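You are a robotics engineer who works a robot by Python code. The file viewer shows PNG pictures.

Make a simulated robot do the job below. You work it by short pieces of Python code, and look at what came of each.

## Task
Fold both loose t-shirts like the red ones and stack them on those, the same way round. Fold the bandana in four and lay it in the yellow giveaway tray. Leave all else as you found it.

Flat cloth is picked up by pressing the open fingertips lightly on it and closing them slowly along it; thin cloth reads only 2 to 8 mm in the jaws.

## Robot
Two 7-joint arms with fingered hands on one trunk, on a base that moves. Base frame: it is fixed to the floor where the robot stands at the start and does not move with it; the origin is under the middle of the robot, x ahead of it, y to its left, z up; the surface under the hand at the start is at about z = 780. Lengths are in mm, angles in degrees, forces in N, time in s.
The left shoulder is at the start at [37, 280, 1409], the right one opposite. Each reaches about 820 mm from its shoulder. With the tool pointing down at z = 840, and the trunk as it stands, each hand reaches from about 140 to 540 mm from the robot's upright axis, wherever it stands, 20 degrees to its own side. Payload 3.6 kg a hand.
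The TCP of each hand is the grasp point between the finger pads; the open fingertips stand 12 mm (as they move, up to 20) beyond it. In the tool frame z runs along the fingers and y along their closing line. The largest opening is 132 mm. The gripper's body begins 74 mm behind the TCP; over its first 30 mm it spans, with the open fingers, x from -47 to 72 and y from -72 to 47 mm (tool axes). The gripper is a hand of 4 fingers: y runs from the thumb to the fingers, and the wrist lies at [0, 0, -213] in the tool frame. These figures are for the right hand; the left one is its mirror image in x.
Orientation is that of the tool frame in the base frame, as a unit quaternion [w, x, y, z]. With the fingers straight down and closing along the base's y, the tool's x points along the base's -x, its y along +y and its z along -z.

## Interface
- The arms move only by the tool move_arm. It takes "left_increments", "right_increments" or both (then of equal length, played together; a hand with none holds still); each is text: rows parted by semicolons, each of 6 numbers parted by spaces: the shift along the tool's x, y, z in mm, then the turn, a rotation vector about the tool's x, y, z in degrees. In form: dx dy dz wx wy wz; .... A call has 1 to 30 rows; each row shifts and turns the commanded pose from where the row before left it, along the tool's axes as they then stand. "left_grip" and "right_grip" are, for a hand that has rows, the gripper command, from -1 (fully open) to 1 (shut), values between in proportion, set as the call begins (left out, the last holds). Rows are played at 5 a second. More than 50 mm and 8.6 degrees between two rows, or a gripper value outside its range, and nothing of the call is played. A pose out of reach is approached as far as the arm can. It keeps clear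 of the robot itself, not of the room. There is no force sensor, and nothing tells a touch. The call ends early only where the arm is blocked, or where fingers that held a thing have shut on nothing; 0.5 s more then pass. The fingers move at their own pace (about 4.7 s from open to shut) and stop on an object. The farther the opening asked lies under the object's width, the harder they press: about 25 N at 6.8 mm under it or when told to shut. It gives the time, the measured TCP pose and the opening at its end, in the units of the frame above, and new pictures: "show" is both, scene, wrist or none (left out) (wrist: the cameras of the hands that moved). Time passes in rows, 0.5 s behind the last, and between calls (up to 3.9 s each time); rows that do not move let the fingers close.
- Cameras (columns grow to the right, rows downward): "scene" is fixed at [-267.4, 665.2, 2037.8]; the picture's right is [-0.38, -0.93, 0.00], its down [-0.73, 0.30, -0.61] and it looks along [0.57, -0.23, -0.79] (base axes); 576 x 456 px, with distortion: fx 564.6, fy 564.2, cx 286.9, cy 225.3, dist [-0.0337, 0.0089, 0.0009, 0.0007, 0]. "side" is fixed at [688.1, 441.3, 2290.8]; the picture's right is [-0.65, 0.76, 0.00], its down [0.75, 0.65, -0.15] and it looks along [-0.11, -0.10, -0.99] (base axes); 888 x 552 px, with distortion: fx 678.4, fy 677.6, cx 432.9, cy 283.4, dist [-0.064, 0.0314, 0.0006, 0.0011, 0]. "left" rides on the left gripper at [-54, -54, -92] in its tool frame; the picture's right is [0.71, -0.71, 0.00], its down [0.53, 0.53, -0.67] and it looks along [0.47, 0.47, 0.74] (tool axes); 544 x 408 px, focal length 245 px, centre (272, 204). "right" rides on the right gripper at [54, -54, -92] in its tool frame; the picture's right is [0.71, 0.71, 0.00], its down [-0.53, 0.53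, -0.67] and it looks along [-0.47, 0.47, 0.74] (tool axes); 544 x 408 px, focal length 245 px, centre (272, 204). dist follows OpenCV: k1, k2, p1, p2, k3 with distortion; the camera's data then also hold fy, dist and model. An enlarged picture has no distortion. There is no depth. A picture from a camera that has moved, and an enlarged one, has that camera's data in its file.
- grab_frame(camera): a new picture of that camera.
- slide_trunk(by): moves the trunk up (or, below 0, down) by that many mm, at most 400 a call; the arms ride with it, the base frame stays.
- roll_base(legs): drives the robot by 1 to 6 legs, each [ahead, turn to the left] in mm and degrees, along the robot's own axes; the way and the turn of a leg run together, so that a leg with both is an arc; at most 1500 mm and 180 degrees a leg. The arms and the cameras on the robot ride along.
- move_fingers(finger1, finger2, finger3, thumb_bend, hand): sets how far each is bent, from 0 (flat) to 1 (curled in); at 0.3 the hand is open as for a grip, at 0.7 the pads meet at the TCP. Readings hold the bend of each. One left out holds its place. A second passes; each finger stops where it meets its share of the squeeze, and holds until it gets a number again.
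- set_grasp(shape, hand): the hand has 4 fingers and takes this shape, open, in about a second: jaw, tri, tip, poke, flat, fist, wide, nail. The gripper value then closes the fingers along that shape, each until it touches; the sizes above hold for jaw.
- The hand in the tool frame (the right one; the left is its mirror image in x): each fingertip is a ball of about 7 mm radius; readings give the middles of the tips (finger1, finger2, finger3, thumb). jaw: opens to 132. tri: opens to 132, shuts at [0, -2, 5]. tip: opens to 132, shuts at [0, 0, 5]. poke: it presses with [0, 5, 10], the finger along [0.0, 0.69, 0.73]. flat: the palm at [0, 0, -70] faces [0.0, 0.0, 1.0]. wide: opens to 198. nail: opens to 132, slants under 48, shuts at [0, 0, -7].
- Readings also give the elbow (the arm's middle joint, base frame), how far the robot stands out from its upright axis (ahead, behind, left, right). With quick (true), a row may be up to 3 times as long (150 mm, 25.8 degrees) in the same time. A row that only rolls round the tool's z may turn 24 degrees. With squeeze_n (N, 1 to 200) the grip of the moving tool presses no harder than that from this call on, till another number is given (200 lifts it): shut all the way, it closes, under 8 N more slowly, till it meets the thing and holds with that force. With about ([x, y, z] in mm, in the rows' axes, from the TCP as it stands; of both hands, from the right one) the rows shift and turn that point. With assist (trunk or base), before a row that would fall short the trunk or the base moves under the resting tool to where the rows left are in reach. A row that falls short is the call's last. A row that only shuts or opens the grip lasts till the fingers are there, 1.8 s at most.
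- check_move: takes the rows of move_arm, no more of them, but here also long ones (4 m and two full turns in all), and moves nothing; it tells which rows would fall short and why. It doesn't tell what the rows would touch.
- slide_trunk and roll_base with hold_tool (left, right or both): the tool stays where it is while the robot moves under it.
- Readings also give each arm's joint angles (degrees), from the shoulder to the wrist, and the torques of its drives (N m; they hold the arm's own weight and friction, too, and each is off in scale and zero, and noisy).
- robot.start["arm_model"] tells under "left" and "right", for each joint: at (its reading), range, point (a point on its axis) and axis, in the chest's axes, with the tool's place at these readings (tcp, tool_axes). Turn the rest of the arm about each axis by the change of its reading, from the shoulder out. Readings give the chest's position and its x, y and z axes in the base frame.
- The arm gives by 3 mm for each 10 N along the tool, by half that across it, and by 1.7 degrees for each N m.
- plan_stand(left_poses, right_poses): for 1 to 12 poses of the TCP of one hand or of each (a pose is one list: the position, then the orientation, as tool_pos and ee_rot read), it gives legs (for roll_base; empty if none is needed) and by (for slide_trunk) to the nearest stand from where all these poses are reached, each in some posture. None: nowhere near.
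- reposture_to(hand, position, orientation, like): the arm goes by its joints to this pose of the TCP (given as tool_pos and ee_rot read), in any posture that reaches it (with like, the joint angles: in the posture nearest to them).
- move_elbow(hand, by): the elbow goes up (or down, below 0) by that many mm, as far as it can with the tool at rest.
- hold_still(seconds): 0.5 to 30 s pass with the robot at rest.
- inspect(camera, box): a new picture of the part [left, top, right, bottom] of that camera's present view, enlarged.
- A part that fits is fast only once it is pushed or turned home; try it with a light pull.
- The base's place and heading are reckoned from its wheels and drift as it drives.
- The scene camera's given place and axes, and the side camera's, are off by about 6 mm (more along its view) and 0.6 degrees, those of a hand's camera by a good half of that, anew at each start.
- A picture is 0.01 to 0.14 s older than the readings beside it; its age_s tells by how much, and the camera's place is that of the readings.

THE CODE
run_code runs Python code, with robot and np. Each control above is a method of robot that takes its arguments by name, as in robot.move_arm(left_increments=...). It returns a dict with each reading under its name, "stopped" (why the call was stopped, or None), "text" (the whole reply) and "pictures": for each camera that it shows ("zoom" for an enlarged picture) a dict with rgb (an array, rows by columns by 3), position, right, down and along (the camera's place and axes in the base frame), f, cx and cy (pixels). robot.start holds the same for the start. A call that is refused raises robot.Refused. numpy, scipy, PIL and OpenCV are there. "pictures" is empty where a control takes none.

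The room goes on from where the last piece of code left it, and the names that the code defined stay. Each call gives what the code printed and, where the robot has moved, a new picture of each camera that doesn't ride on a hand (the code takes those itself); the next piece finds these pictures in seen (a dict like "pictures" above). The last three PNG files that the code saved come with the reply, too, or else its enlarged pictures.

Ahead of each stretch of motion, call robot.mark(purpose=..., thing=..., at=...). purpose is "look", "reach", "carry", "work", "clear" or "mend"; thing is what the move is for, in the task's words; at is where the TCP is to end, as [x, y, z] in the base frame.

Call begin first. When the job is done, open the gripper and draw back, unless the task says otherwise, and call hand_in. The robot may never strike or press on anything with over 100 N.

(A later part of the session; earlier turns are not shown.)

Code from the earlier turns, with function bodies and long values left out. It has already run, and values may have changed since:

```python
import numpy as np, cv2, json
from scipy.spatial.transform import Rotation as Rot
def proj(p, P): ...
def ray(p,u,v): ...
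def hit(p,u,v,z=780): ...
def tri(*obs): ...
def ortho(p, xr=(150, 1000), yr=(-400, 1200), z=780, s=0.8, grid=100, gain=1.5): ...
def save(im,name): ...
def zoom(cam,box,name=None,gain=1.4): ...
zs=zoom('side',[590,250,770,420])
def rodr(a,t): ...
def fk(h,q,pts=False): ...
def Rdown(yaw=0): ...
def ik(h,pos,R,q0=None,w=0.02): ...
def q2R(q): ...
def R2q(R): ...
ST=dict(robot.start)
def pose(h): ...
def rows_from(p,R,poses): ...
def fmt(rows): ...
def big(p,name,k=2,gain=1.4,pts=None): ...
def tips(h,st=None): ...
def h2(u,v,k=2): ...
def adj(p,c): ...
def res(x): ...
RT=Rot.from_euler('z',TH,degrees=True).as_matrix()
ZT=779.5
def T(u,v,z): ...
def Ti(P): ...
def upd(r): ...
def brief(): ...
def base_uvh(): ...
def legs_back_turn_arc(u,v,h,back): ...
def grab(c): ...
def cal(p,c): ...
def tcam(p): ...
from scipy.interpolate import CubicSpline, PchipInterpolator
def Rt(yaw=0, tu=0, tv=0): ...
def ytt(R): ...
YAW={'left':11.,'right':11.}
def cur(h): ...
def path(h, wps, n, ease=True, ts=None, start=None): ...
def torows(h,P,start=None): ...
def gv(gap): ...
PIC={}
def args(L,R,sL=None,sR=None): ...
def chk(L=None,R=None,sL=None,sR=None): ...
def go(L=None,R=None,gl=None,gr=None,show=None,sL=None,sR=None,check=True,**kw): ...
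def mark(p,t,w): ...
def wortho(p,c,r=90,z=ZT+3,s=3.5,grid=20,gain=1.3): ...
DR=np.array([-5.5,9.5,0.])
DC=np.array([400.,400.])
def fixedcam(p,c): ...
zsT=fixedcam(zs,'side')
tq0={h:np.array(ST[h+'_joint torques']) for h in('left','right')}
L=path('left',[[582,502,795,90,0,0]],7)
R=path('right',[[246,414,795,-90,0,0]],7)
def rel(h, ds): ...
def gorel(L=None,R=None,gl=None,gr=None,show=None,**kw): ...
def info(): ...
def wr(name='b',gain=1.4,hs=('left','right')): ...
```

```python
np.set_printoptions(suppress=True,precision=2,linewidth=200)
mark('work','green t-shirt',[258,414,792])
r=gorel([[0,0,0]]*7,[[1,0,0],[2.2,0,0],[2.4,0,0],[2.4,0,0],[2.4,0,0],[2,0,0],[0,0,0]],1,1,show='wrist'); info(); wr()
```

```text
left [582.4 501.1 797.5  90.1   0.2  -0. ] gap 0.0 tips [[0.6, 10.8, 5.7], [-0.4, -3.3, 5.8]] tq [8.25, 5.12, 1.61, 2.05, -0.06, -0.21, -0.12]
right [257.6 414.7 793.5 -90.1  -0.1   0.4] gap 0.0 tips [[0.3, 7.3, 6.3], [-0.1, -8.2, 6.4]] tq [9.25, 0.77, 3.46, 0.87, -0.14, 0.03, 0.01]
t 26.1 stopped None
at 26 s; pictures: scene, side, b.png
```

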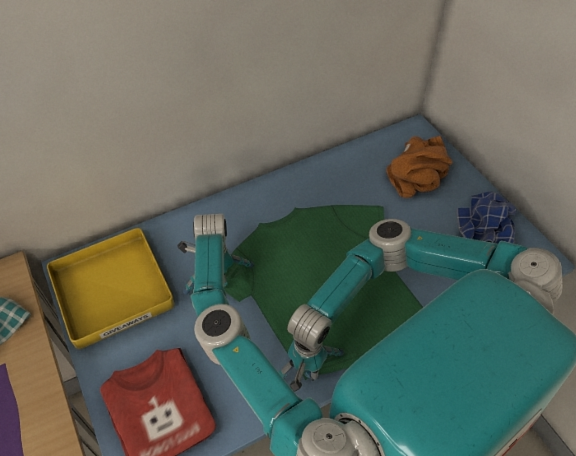

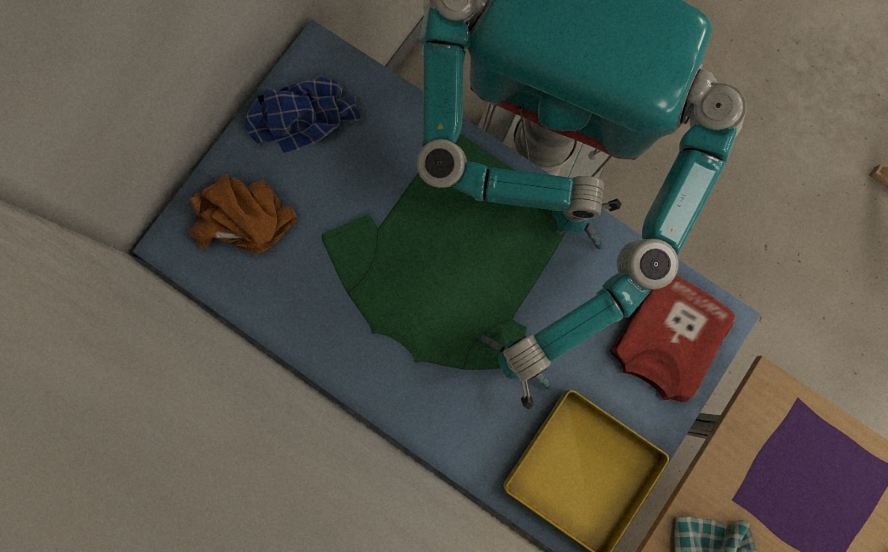

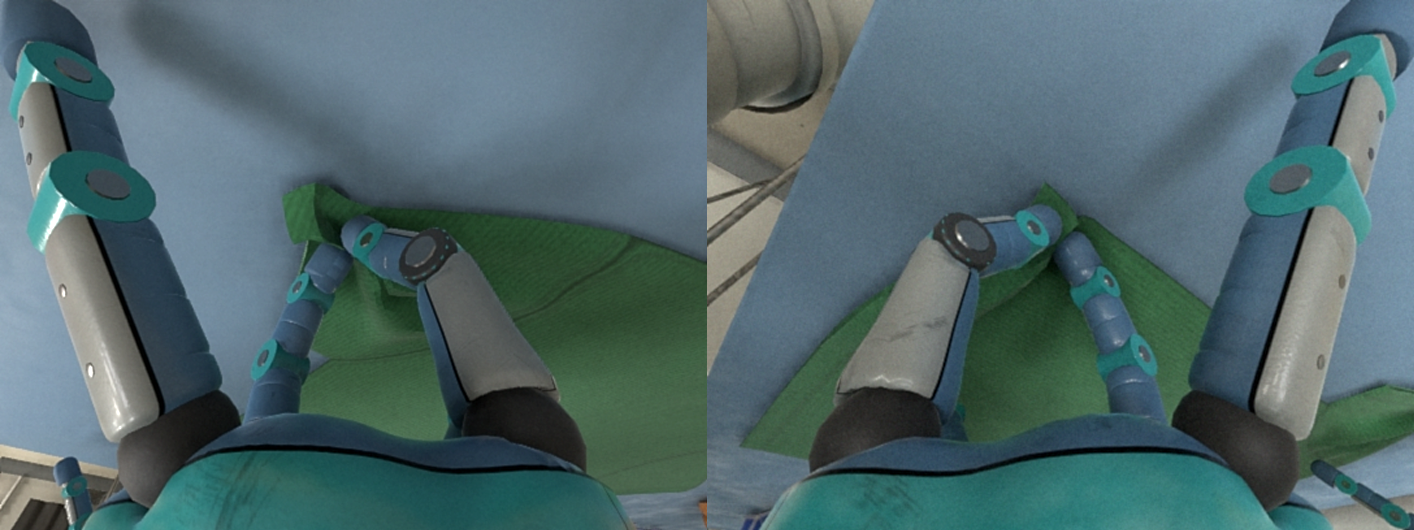

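```python
a=zoom('left',[190,120,340,250]); b=zoom('right',[210,120,360,250])
save(np.clip(np.hstack([a['rgb'],b['rgb']])*1.8,0,255).astype(np.uint8),'a')
def top(name='c',ur=(150,780),vr=(-80,620),s=1.3,z=ZT+3,grid=50,gain=1.7,cam='side'):
    p0=fixedcam(grab(cam),cam)
    c=proj(p0,np.array([[u,v,z] for u in ur for v in vr],float)); H,W=p0['rgb'].shape[:2]
    box=[int(max(0,c[:,0].min())),int(max(0,c[:,1].min())),int(min(W,c[:,0].max())),int(min(H,c[:,1].max()))]
    p=fixedcam(zoom(cam,box),cam)
    im=ortho(p,xr=ur,yr=vr,z=z,s=s,grid=grid,gain=gain)
    if name: save(im,name)
    return im
_=top()
```

```text
at 26 s; pictures: a.png, c.png
```

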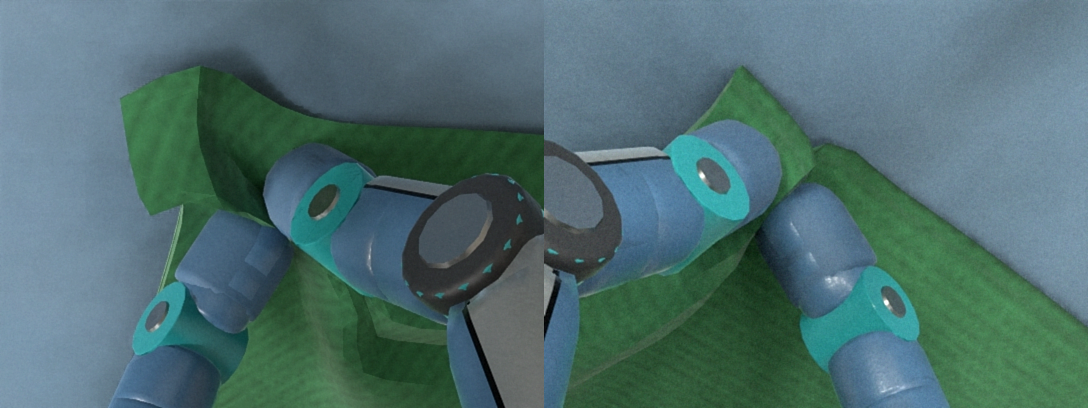

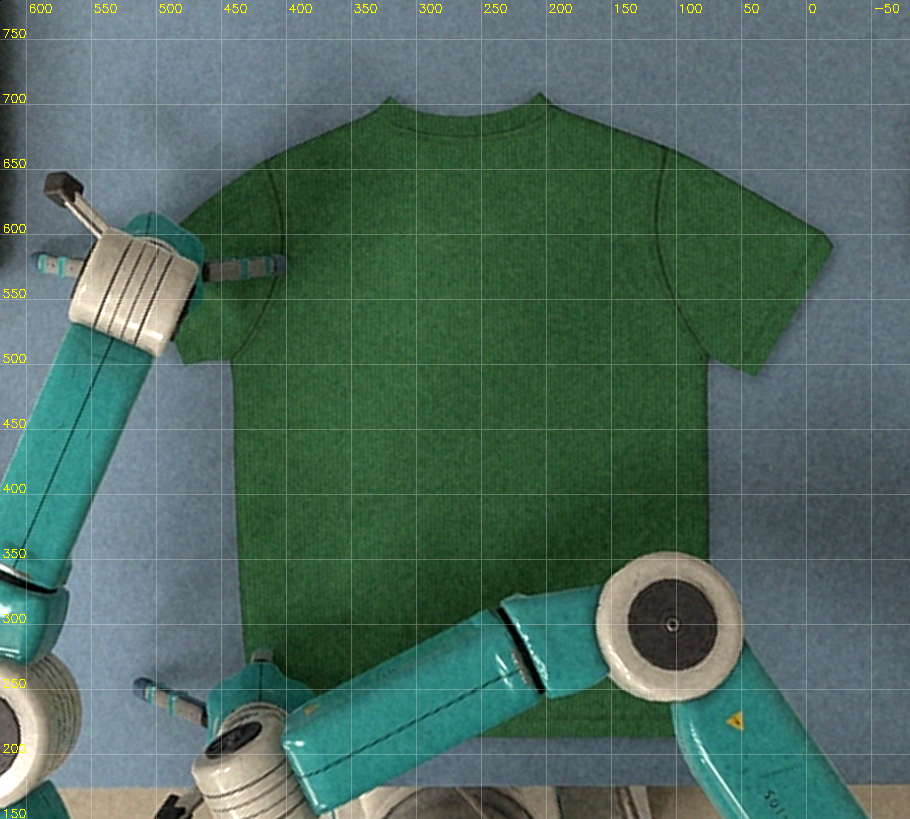

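```python
def arc(u0,u1,vf,rad,z0,a0,a1,n,yaw,hs=0.85,side=1,ease=True):
    s=np.arange(1,n+1)/n
    if ease: s=0.5*s+0.5*(0.5-0.5*np.cos(np.pi*s))
    a=np.radians(a0+(a1-a0)*s)
    return np.c_[u0+(u1-u0)*s, vf+side*rad*np.cos(a)*(1-0.08*np.sin(a)), z0+rad*hs*np.sin(a), np.full(n,yaw), np.zeros(n), np.zeros(n)]
L=arc(582,584,355,146,799,0,85,12,90); R=arc(258,256,355,60,797,0,85,12,-90,hs=0.9)
mark('work','green t-shirt',L[-1])
r=go(L,R,show='wrist'); info(); wr()
```

```text
left hand would fall short: row 12 (row 12: the arm would meet the robot's body; short by 5.0 mm and 0.0 degrees; no clear posture reaches the last pose from here; it does with the base 100.0 mm ahead and 0.0 to the left; it does with the tool turned by [1.0, -15.0, 0.0] degrees about the base axes; with assist the robot looks for a place from which the rows are in reach)
Traceback (most recent call last):
  File "code18", line 9, in <module>
    r=go(L,R,show='wrist'); info(); wr()
  File "code13", line 44, in go
    if check and not chk(L,R,sL,sR): raise RuntimeError('out of reach')
                                     ^^^^^^^^^^^^^^^^^^^^^^^^^^^^^^^^^^
RuntimeError: out of reach
at 26 s; pictures: scene, side
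```

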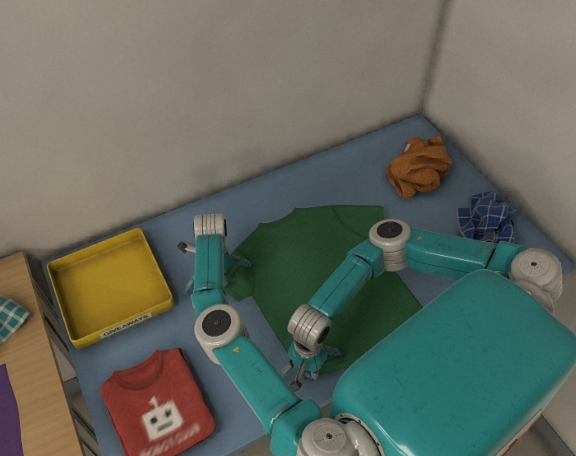

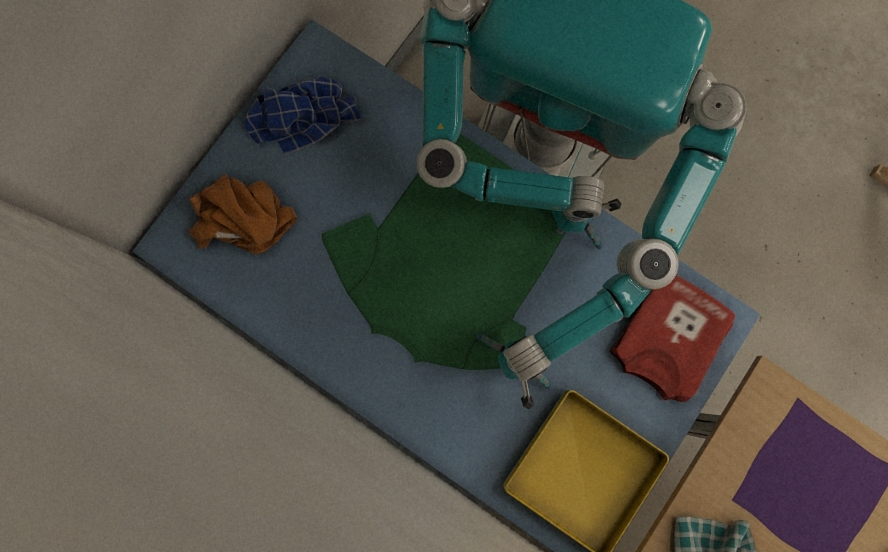

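```python
def equiv(P,u,v,h):
    # poses as the robot would see them from the stand (u,v,h), placed relative to its present stand
    u0,v0,h0=base_uvh(); P=np.array(P,float).copy(); Rz=Rot.from_euler('z',h0-h,degrees=True).as_matrix()[:2,:2]
    P[:,:2]=(P[:,:2]-[u,v])@Rz.T+[u0,v0]; P[:,3]+=h0-h; P[:,4:6]=P[:,4:6]@Rz.T; return P
L=arc(582,583,355,146,799,0,68,11,90); R=arc(258,256,355,60,797,0,105,11,-90,hs=0.95)
L2=path('left',[[583,340,922],[582,270,885],[582,228,820]],12,start=L[-1]); R2=path('right',[[256,322,838],[257,310,815]],12,start=R[-1])
b=base_uvh()
print(chk(L,R), chk(np.r_[L,equiv(np.r_[L[-1:],L2],b[0],b[1],-7)],np.r_[R,equiv(np.r_[R[-1:],R2],b[0],b[1],-7)]))
mark('work','green t-shirt',L[-1])
r=go(L,R,show='wrist'); info(); wr()
```

```text
True True
STOP/EXTRA None {"left joints allow a turn about the tool's z of": [200.0, -140.0], "right joints allow a turn about the tool's z of": [50.0, -300.0]}
left [582.4 406.7 909.9  90.1  -0.2   0. ] gap 0.0 tips [[0.6, 10.8, 5.7], [-0.4, -3.3, 5.8]] tq [11.74, 6.41, 2.16, 1.98, 0.08, -0.11, -0.18]
right [256.9 340.6 848.7 -90.1   0.1  -0.3] gap 0.0 tips [[0.3, 7.3, 6.3], [0.0, -6.7, 5.0]] tq [11.72, 1.19, 5.95, 0.96, 0.12, 0.05, -0.03]
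t 29.0 stopped None
at 29 s; pictures: scene, side, b.png
```

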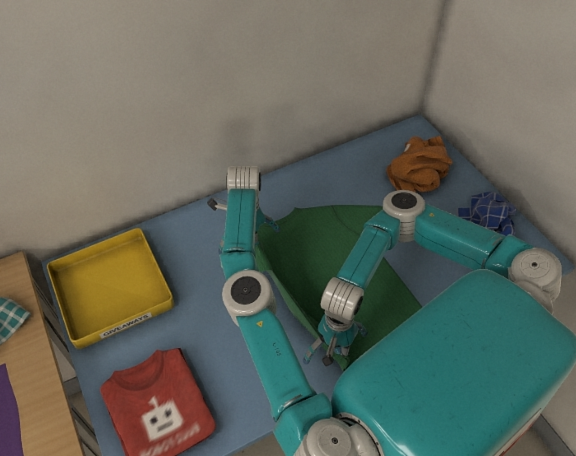

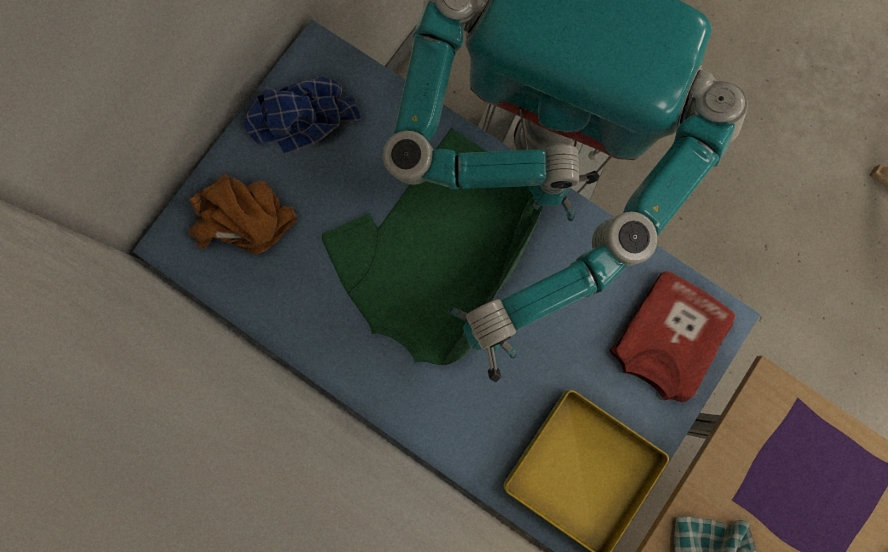

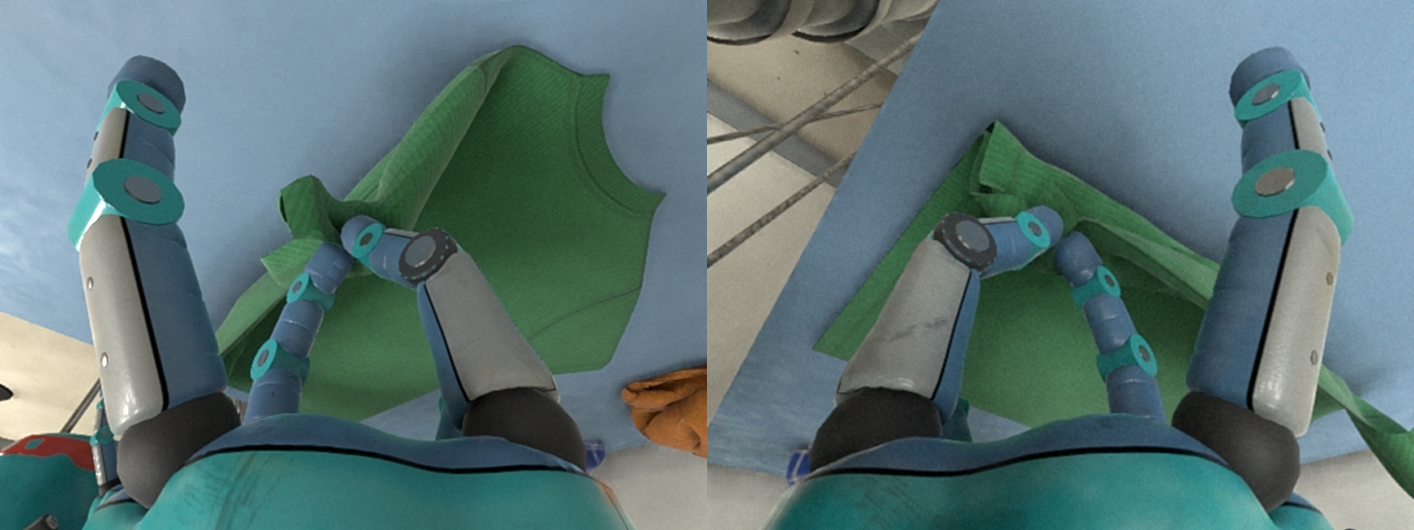

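```python
print(ST['left_fingertips'],ST['right_fingertips'],ST['left_bend'],ST['right_bend'])
mark('work','green t-shirt',L[-1])
r=upd(robot.roll_base(legs=[[0,-18.5]],hold_tool='both')); brief(); print([k for k in r if k not in robot.start])
PIC['left']=grab('left'); PIC['right']=grab('right'); wr(); _=top()
print(ST['left_fingertips'],ST['right_fingertips'])
```

```text
[[-75.2, 0.0, 4.5], [0.6, 10.8, 5.7], [76.5, 0.5, 3.2], [-0.4, -3.3, 5.8]] [[75.4, 0.4, 3.9], [0.3, 7.3, 6.3], [-75.0, 0.0, 3.4], [0.0, -6.7, 5.0]] [0.28, 0.68, 0.26, 0.7] [0.28, 0.7, 0.28, 0.7]
left uvz [580.5 408.3 910.4] zaxis [-0. -0. -1.] yaw 90.1 gap 0.0 q [83.3, 41.7, -59.0, 73.1, -95.0, 99.9, 51.9] elbow [ 381.  614. 1078.]
right uvz [255.2 341.5 849.2] zaxis [ 0.   -0.01 -1.  ] yaw -89.8 gap 0.0 q [88.5, 0.6, -70.1, 101.5, 81.2, -97.0, 111.3] elbow [ 332.   65. 1035.]
t 32.7 base uv [  3.5 257.4] h -4.7 chest [  17.  258. 1069.] bow 3.8 stopped None
['cut short']
[[-75.2, 0.0, 4.5], [0.6, 10.8, 5.7], [76.5, 0.5, 3.2], [-0.4, -3.3, 5.8]] [[75.4, 0.4, 3.9], [0.3, 7.3, 6.3], [-75.0, 0.0, 3.4], [0.0, -6.7, 5.0]]
at 33 s; pictures: scene, side, b.png, c.png
```

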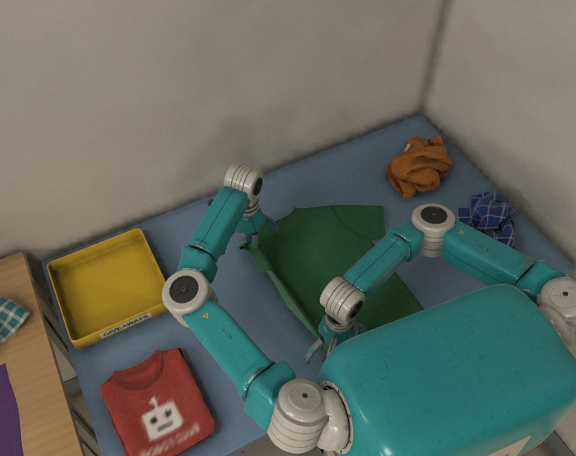

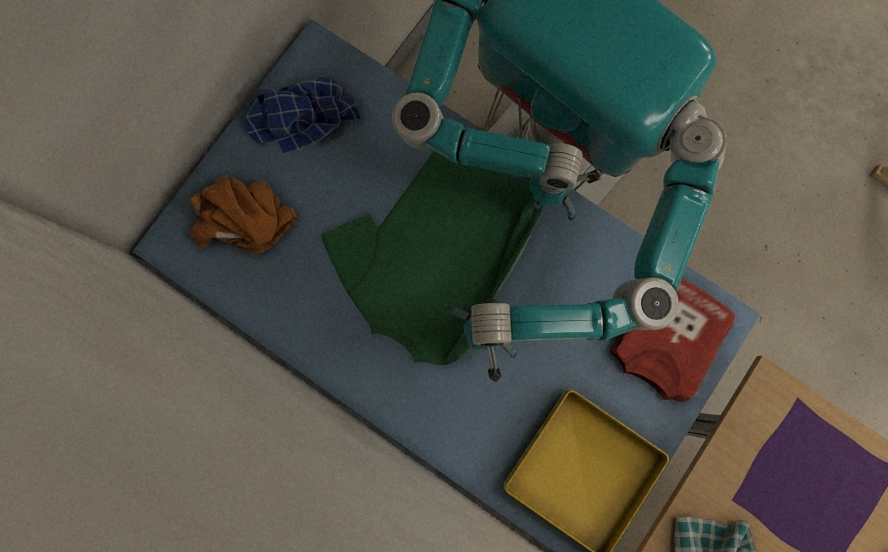

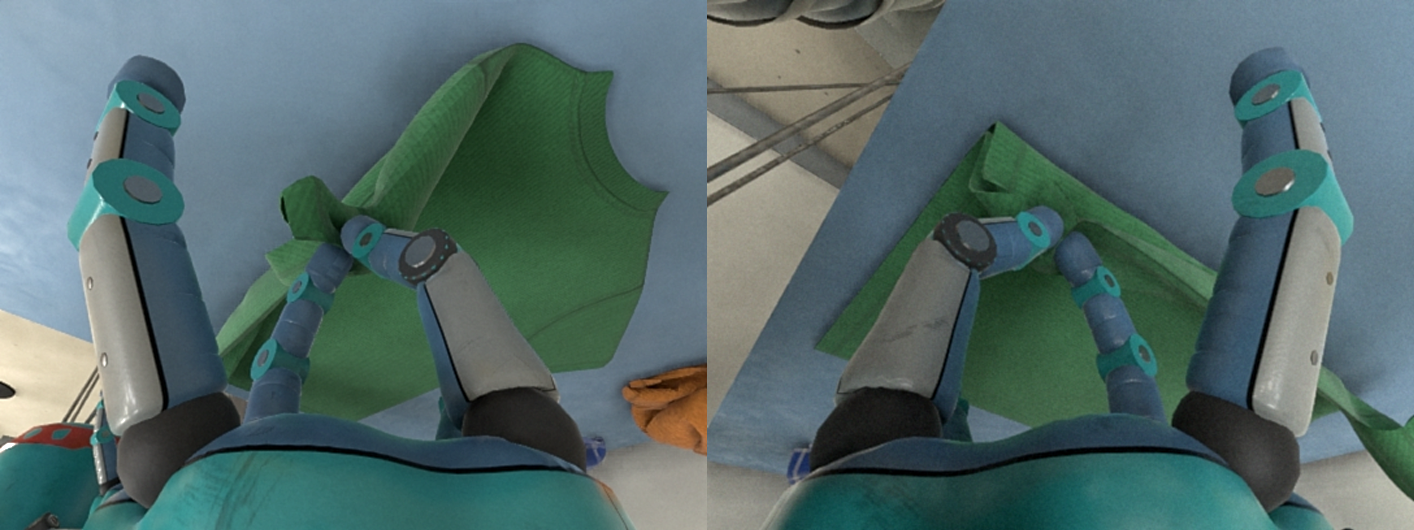

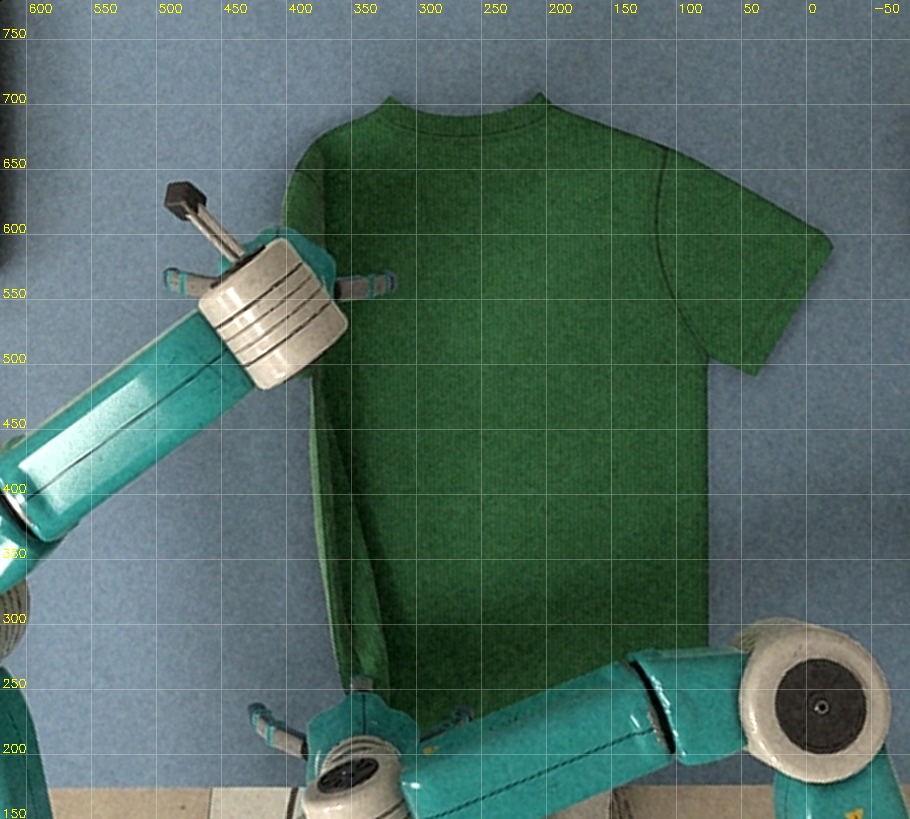

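```python
print(r['cut short'])
L2=path('left',[[583,345,921],[582,275,888],[582,226,822]],13); R2=path('right',[[256,324,840],[257,310,818]],13)
mark('work','green t-shirt',L2[-1])
r=go(L2,R2,show='wrist'); info(); wr(); _=top()
```

```text
leg 1
STOP/EXTRA None {"left joints allow a turn about the tool's z of": [220.0, -120.0], "right joints allow a turn about the tool's z of": [60.0, -280.0]}
left [581.2 226.3 822.3  90.1   0.2  -0. ] gap 0.0 tips [[0.6, 10.8, 5.7], [-0.4, -3.3, 5.8]] tq [10.87, 6.22, 2.4, 2.57, 0.08, -0.18, -0.05]
right [257.  309.9 818.6 -89.8   0.1  -0.3] gap 0.0 tips [[0.2, 6.1, 5.5], [0.0, -6.7, 5.0]] tq [11.32, 1.36, 5.85, 1.61, 0.16, 0.03, 0.05]
t 36.0 stopped None
at 36 s; pictures: scene, side, b.png, c.png
```

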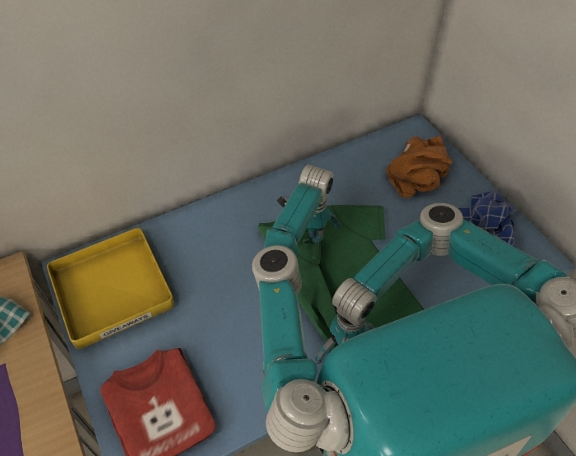

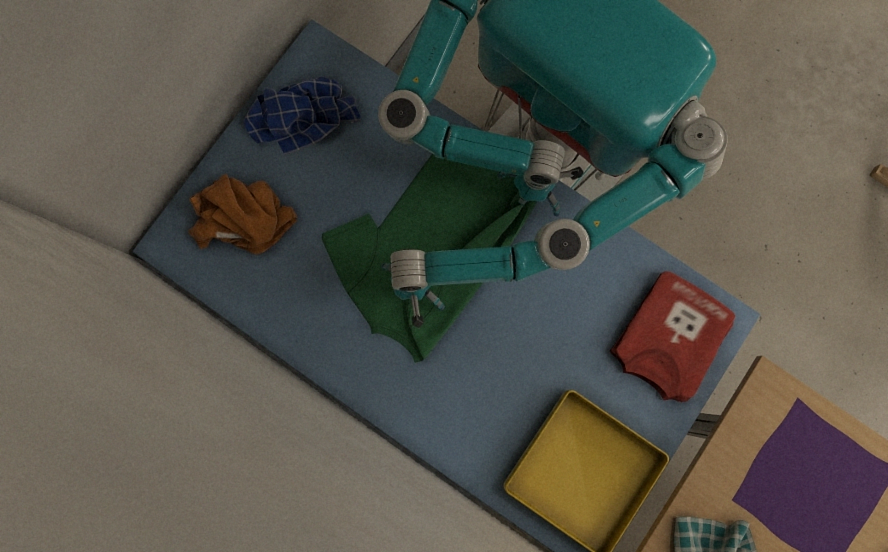

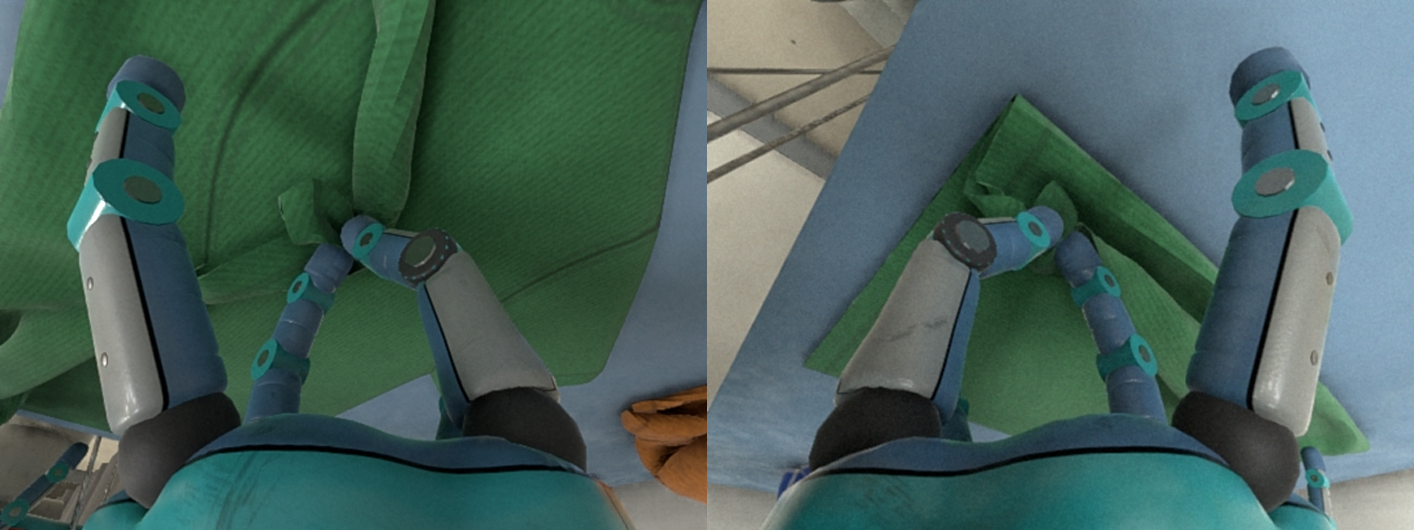

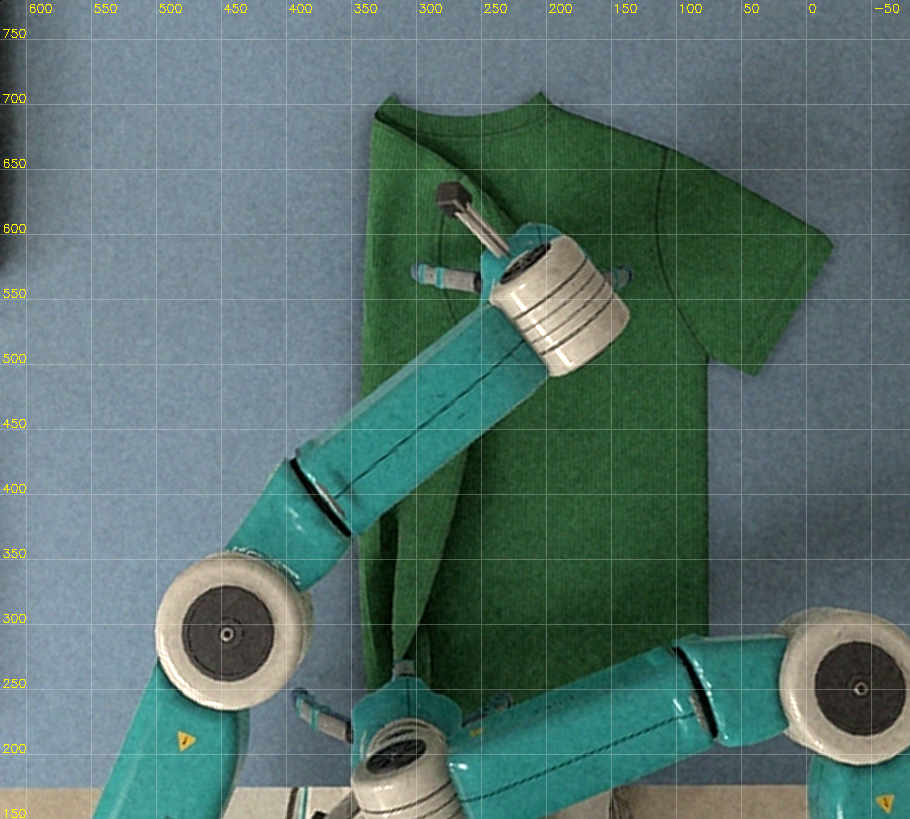

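```python
L2=path('left',[[582,255,858],[582,280,866]],7); R2=path('right',[[257,325,830],[257,338,830]],7)
mark('work','green t-shirt',L2[-1])
r=go(L2,R2,show='wrist'); info(); wr(); _=top()
```

```text
STOP/EXTRA None {"left joints allow a turn about the tool's z of": [220.0, -120.0], "right joints allow a turn about the tool's z of": [60.0, -280.0]}
left [582.5 280.4 865.2  90.1  -0.2  -0.2] gap 0.0 tips [[0.6, 10.8, 5.7], [-0.4, -3.3, 5.8]] tq [11.33, 5.22, 3.19, 1.92, 0.14, -0.1, -0.18]
right [256.2 338.7 829.3 -89.8   0.1  -0.4] gap 0.0 tips [[0.2, 6.1, 5.5], [0.0, -6.7, 5.0]] tq [11.13, 1.52, 6.02, 1.35, 0.05, 0.06, 0.0]
t 37.8 stopped None
at 38 s; pictures: scene, side, b.png, c.png
```

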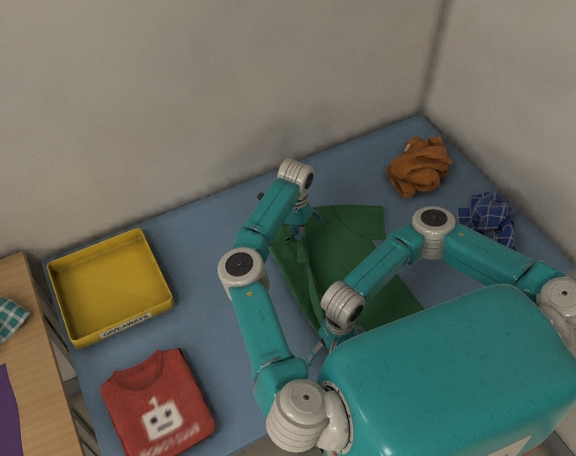

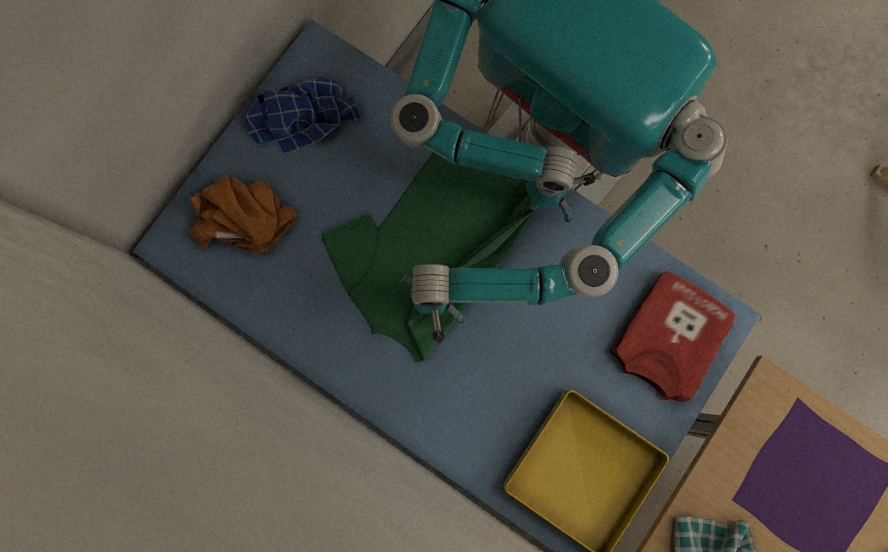

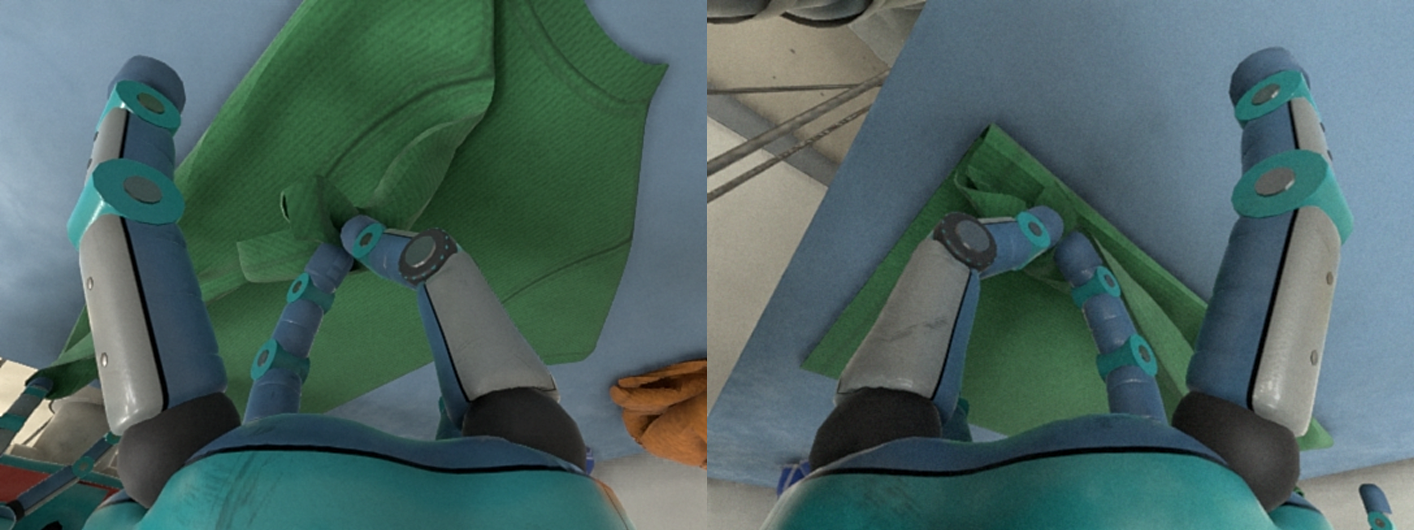

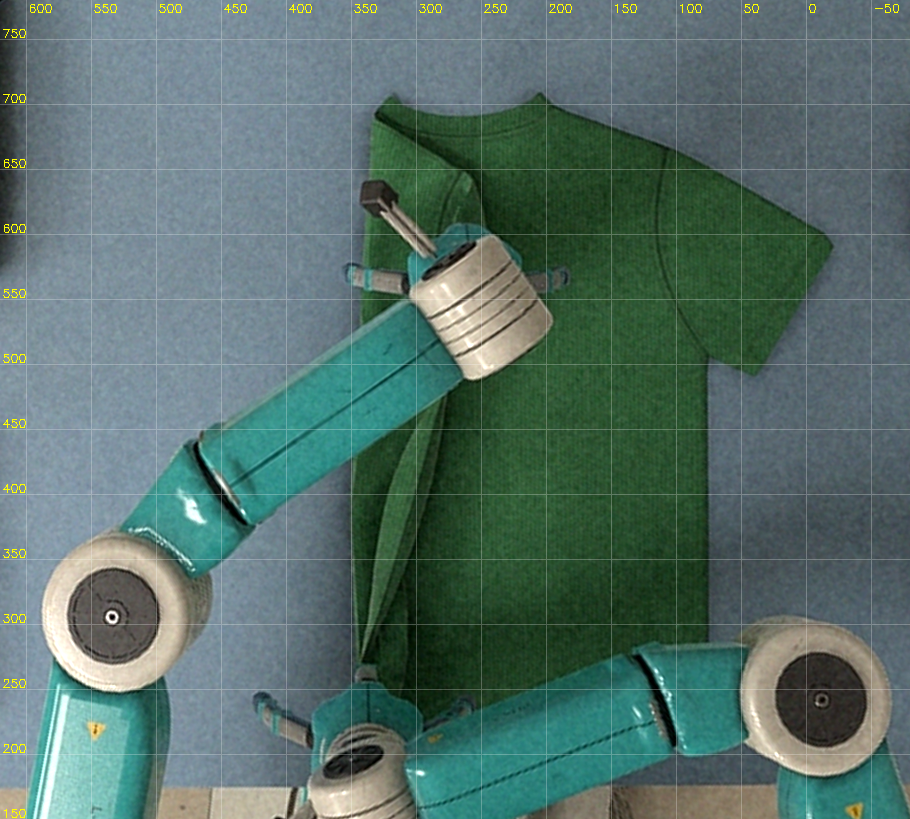

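```python
L2=path('left',[[582,335,900],[580,388,902]],8); R2=path('right',[[257,346,836],[257,352,838]],8)
mark('mend','green t-shirt',L2[-1])
r=go(L2,R2,show='wrist'); info(); wr(); _=top()
```

```text
STOP/EXTRA None {"left joints allow a turn about the tool's z of": [220.0, -120.0], "right joints allow a turn about the tool's z of": [60.0, -280.0]}
left [580.3 387.8 902.   90.1  -0.1  -0.1] gap 0.0 tips [[0.6, 10.8, 5.7], [-0.4, -3.3, 5.8]] tq [10.29, 5.76, 3.56, 1.46, 0.02, -0.15, -0.16]
right [257.4 351.6 837.9 -89.8   0.1  -0.3] gap 0.0 tips [[0.2, 6.1, 5.5], [0.0, -6.7, 5.0]] tq [10.48, 1.42, 6.19, 1.42, 0.11, 0.04, 0.08]
t 40.2 stopped None
at 40 s; pictures: scene, side, b.png, c.png
```

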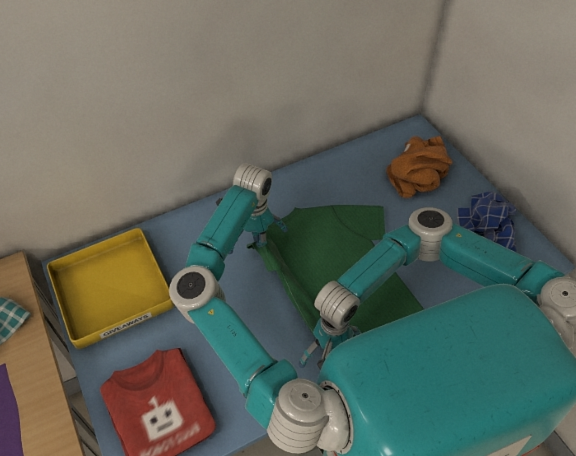

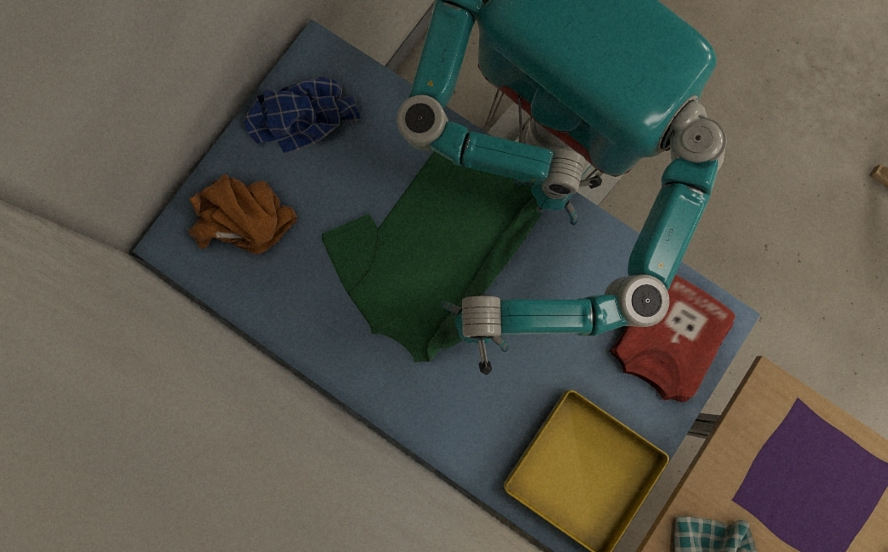

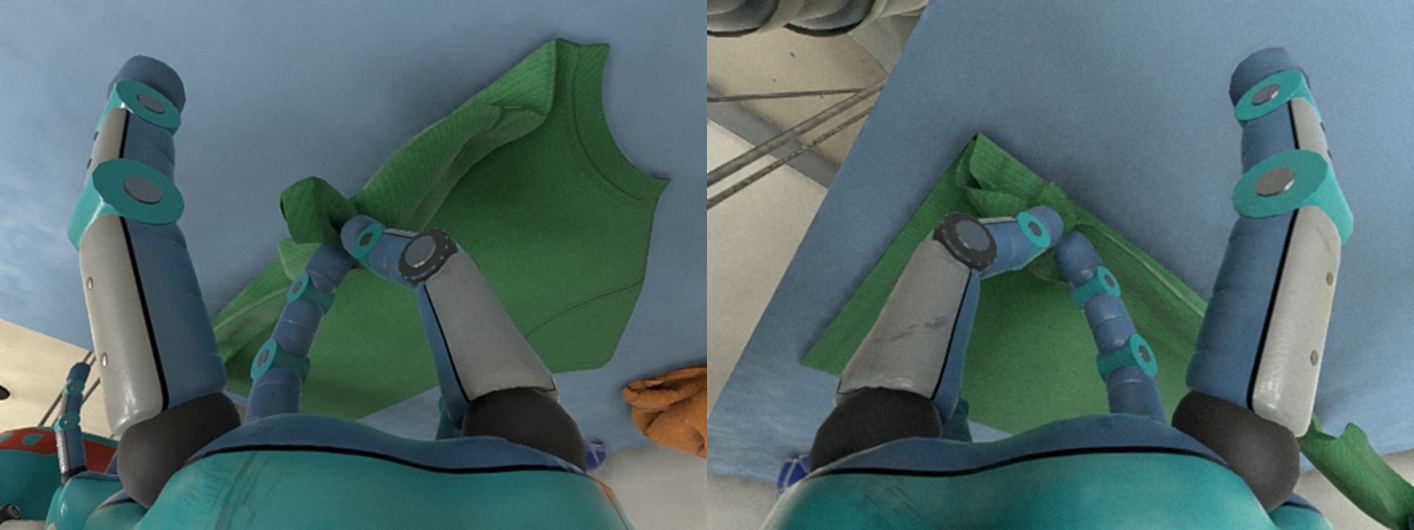

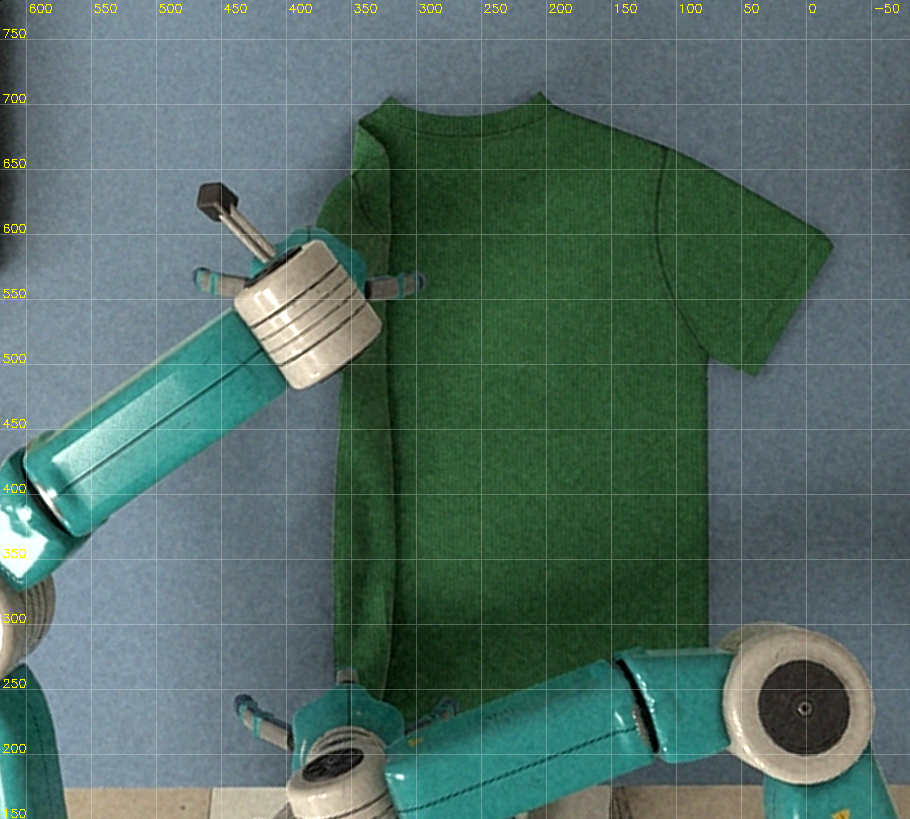

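```python
mark('work','green t-shirt',[257,352,838])
r=upd(robot.move_fingers(hand='right',finger3=0.58,finger2=0.76,thumb_bend=0.76)); print(ST['right_fingertips'],ST['right_bend'],ST['right_finger_gap'])
PIC['right']=grab('right')
L2=path('left',[[577,415,893],[581,345,884],[582,285,850],[582,256,820]],16,ts=[0.2,0.55,0.82,1])
R2=path('right',[[257,352,840,-90,0,15],[257,336,836,-90,0,35],[257,316,826,-90,0,52]],16,ts=[0.3,0.65,1])
print(chk(L2,R2)); wr()
```

```text
[[75.4, 0.4, 3.9], [-0.1, 8.8, 5.4], [-33.5, -0.3, 7.7], [0.0, -4.5, 4.6]] [0.28, 0.69, 0.53, 0.68] 60.5
True
at 42 s; pictures: scene, side, b.png
```

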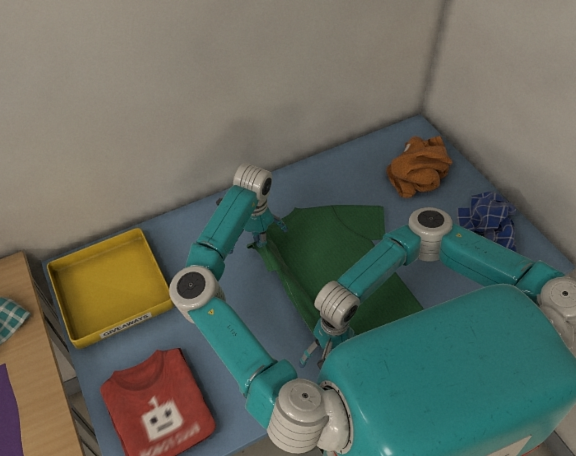

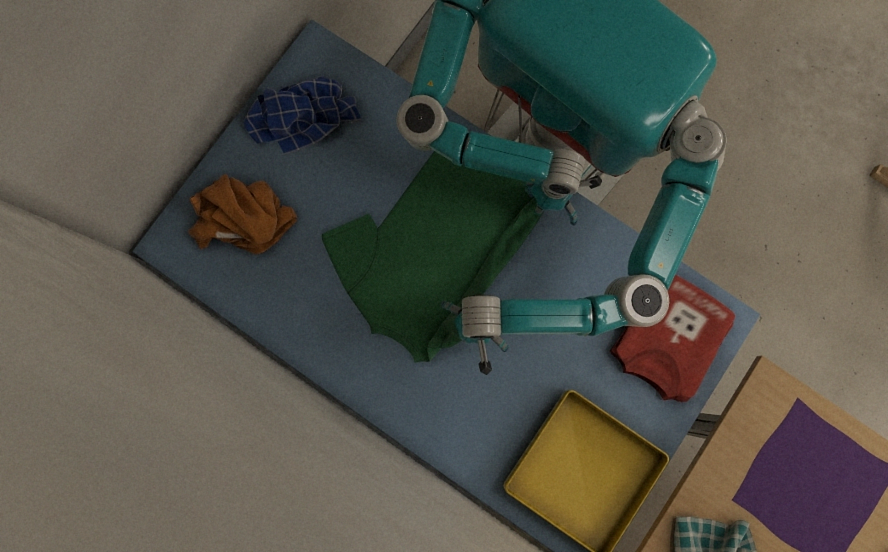

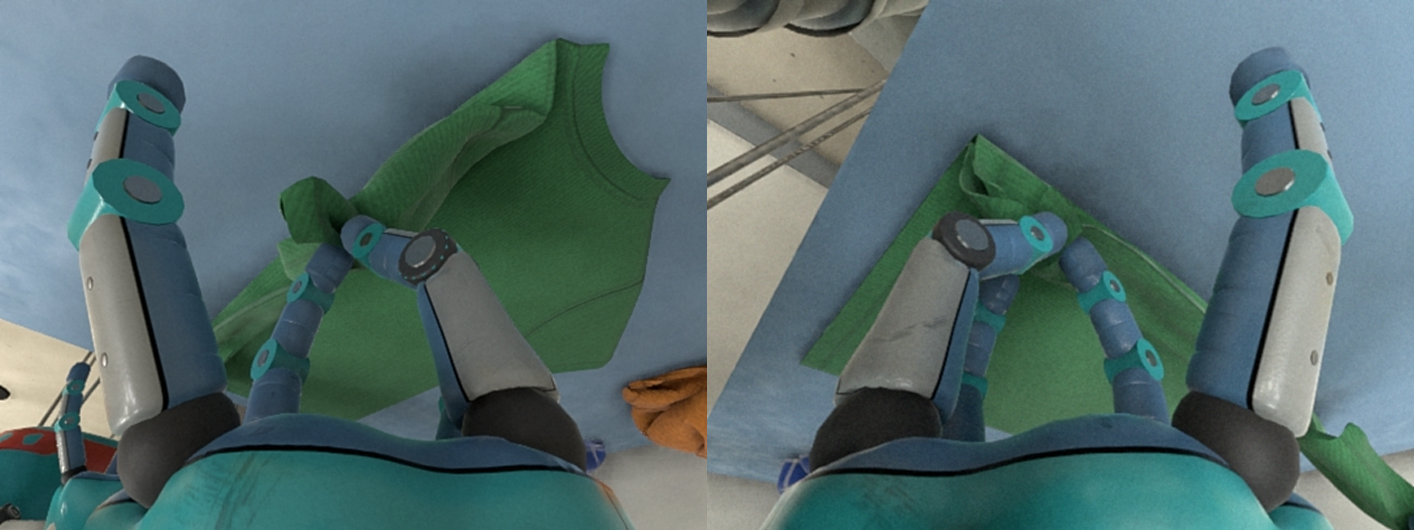

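```python
R2=path('right',[[257,352,841,-90,0,15],[257,337,838,-90,0,34],[257,318,830,-90,0,48]],16,ts=[0.3,0.65,1])
mark('work','green t-shirt',L2[-1])
r=go(L2,R2,show='wrist'); info(); wr(); _=top()
```

```text
STOP/EXTRA None {"left joints allow a turn about the tool's z of": [220.0, -120.0], "right joints allow a turn about the tool's z of": [110.0, -320.0]}
left [581.2 255.2 820.   90.1  -0.2  -0.1] gap 0.0 tips [[0.6, 10.8, 5.7], [-0.4, -3.3, 5.8]] tq [11.03, 5.59, 2.67, 2.09, 0.01, -0.13, -0.11]
right [256.8 317.9 830.3 -90.   -0.1  48.1] gap 60.5 tips [[-0.1, 8.8, 5.4], [0.0, -4.5, 4.6]] tq [9.89, 1.25, 4.82, 3.28, -0.07, 0.61, 0.12]
t 45.3 stopped None
at 45 s; pictures: scene, side, b.png, c.png
```

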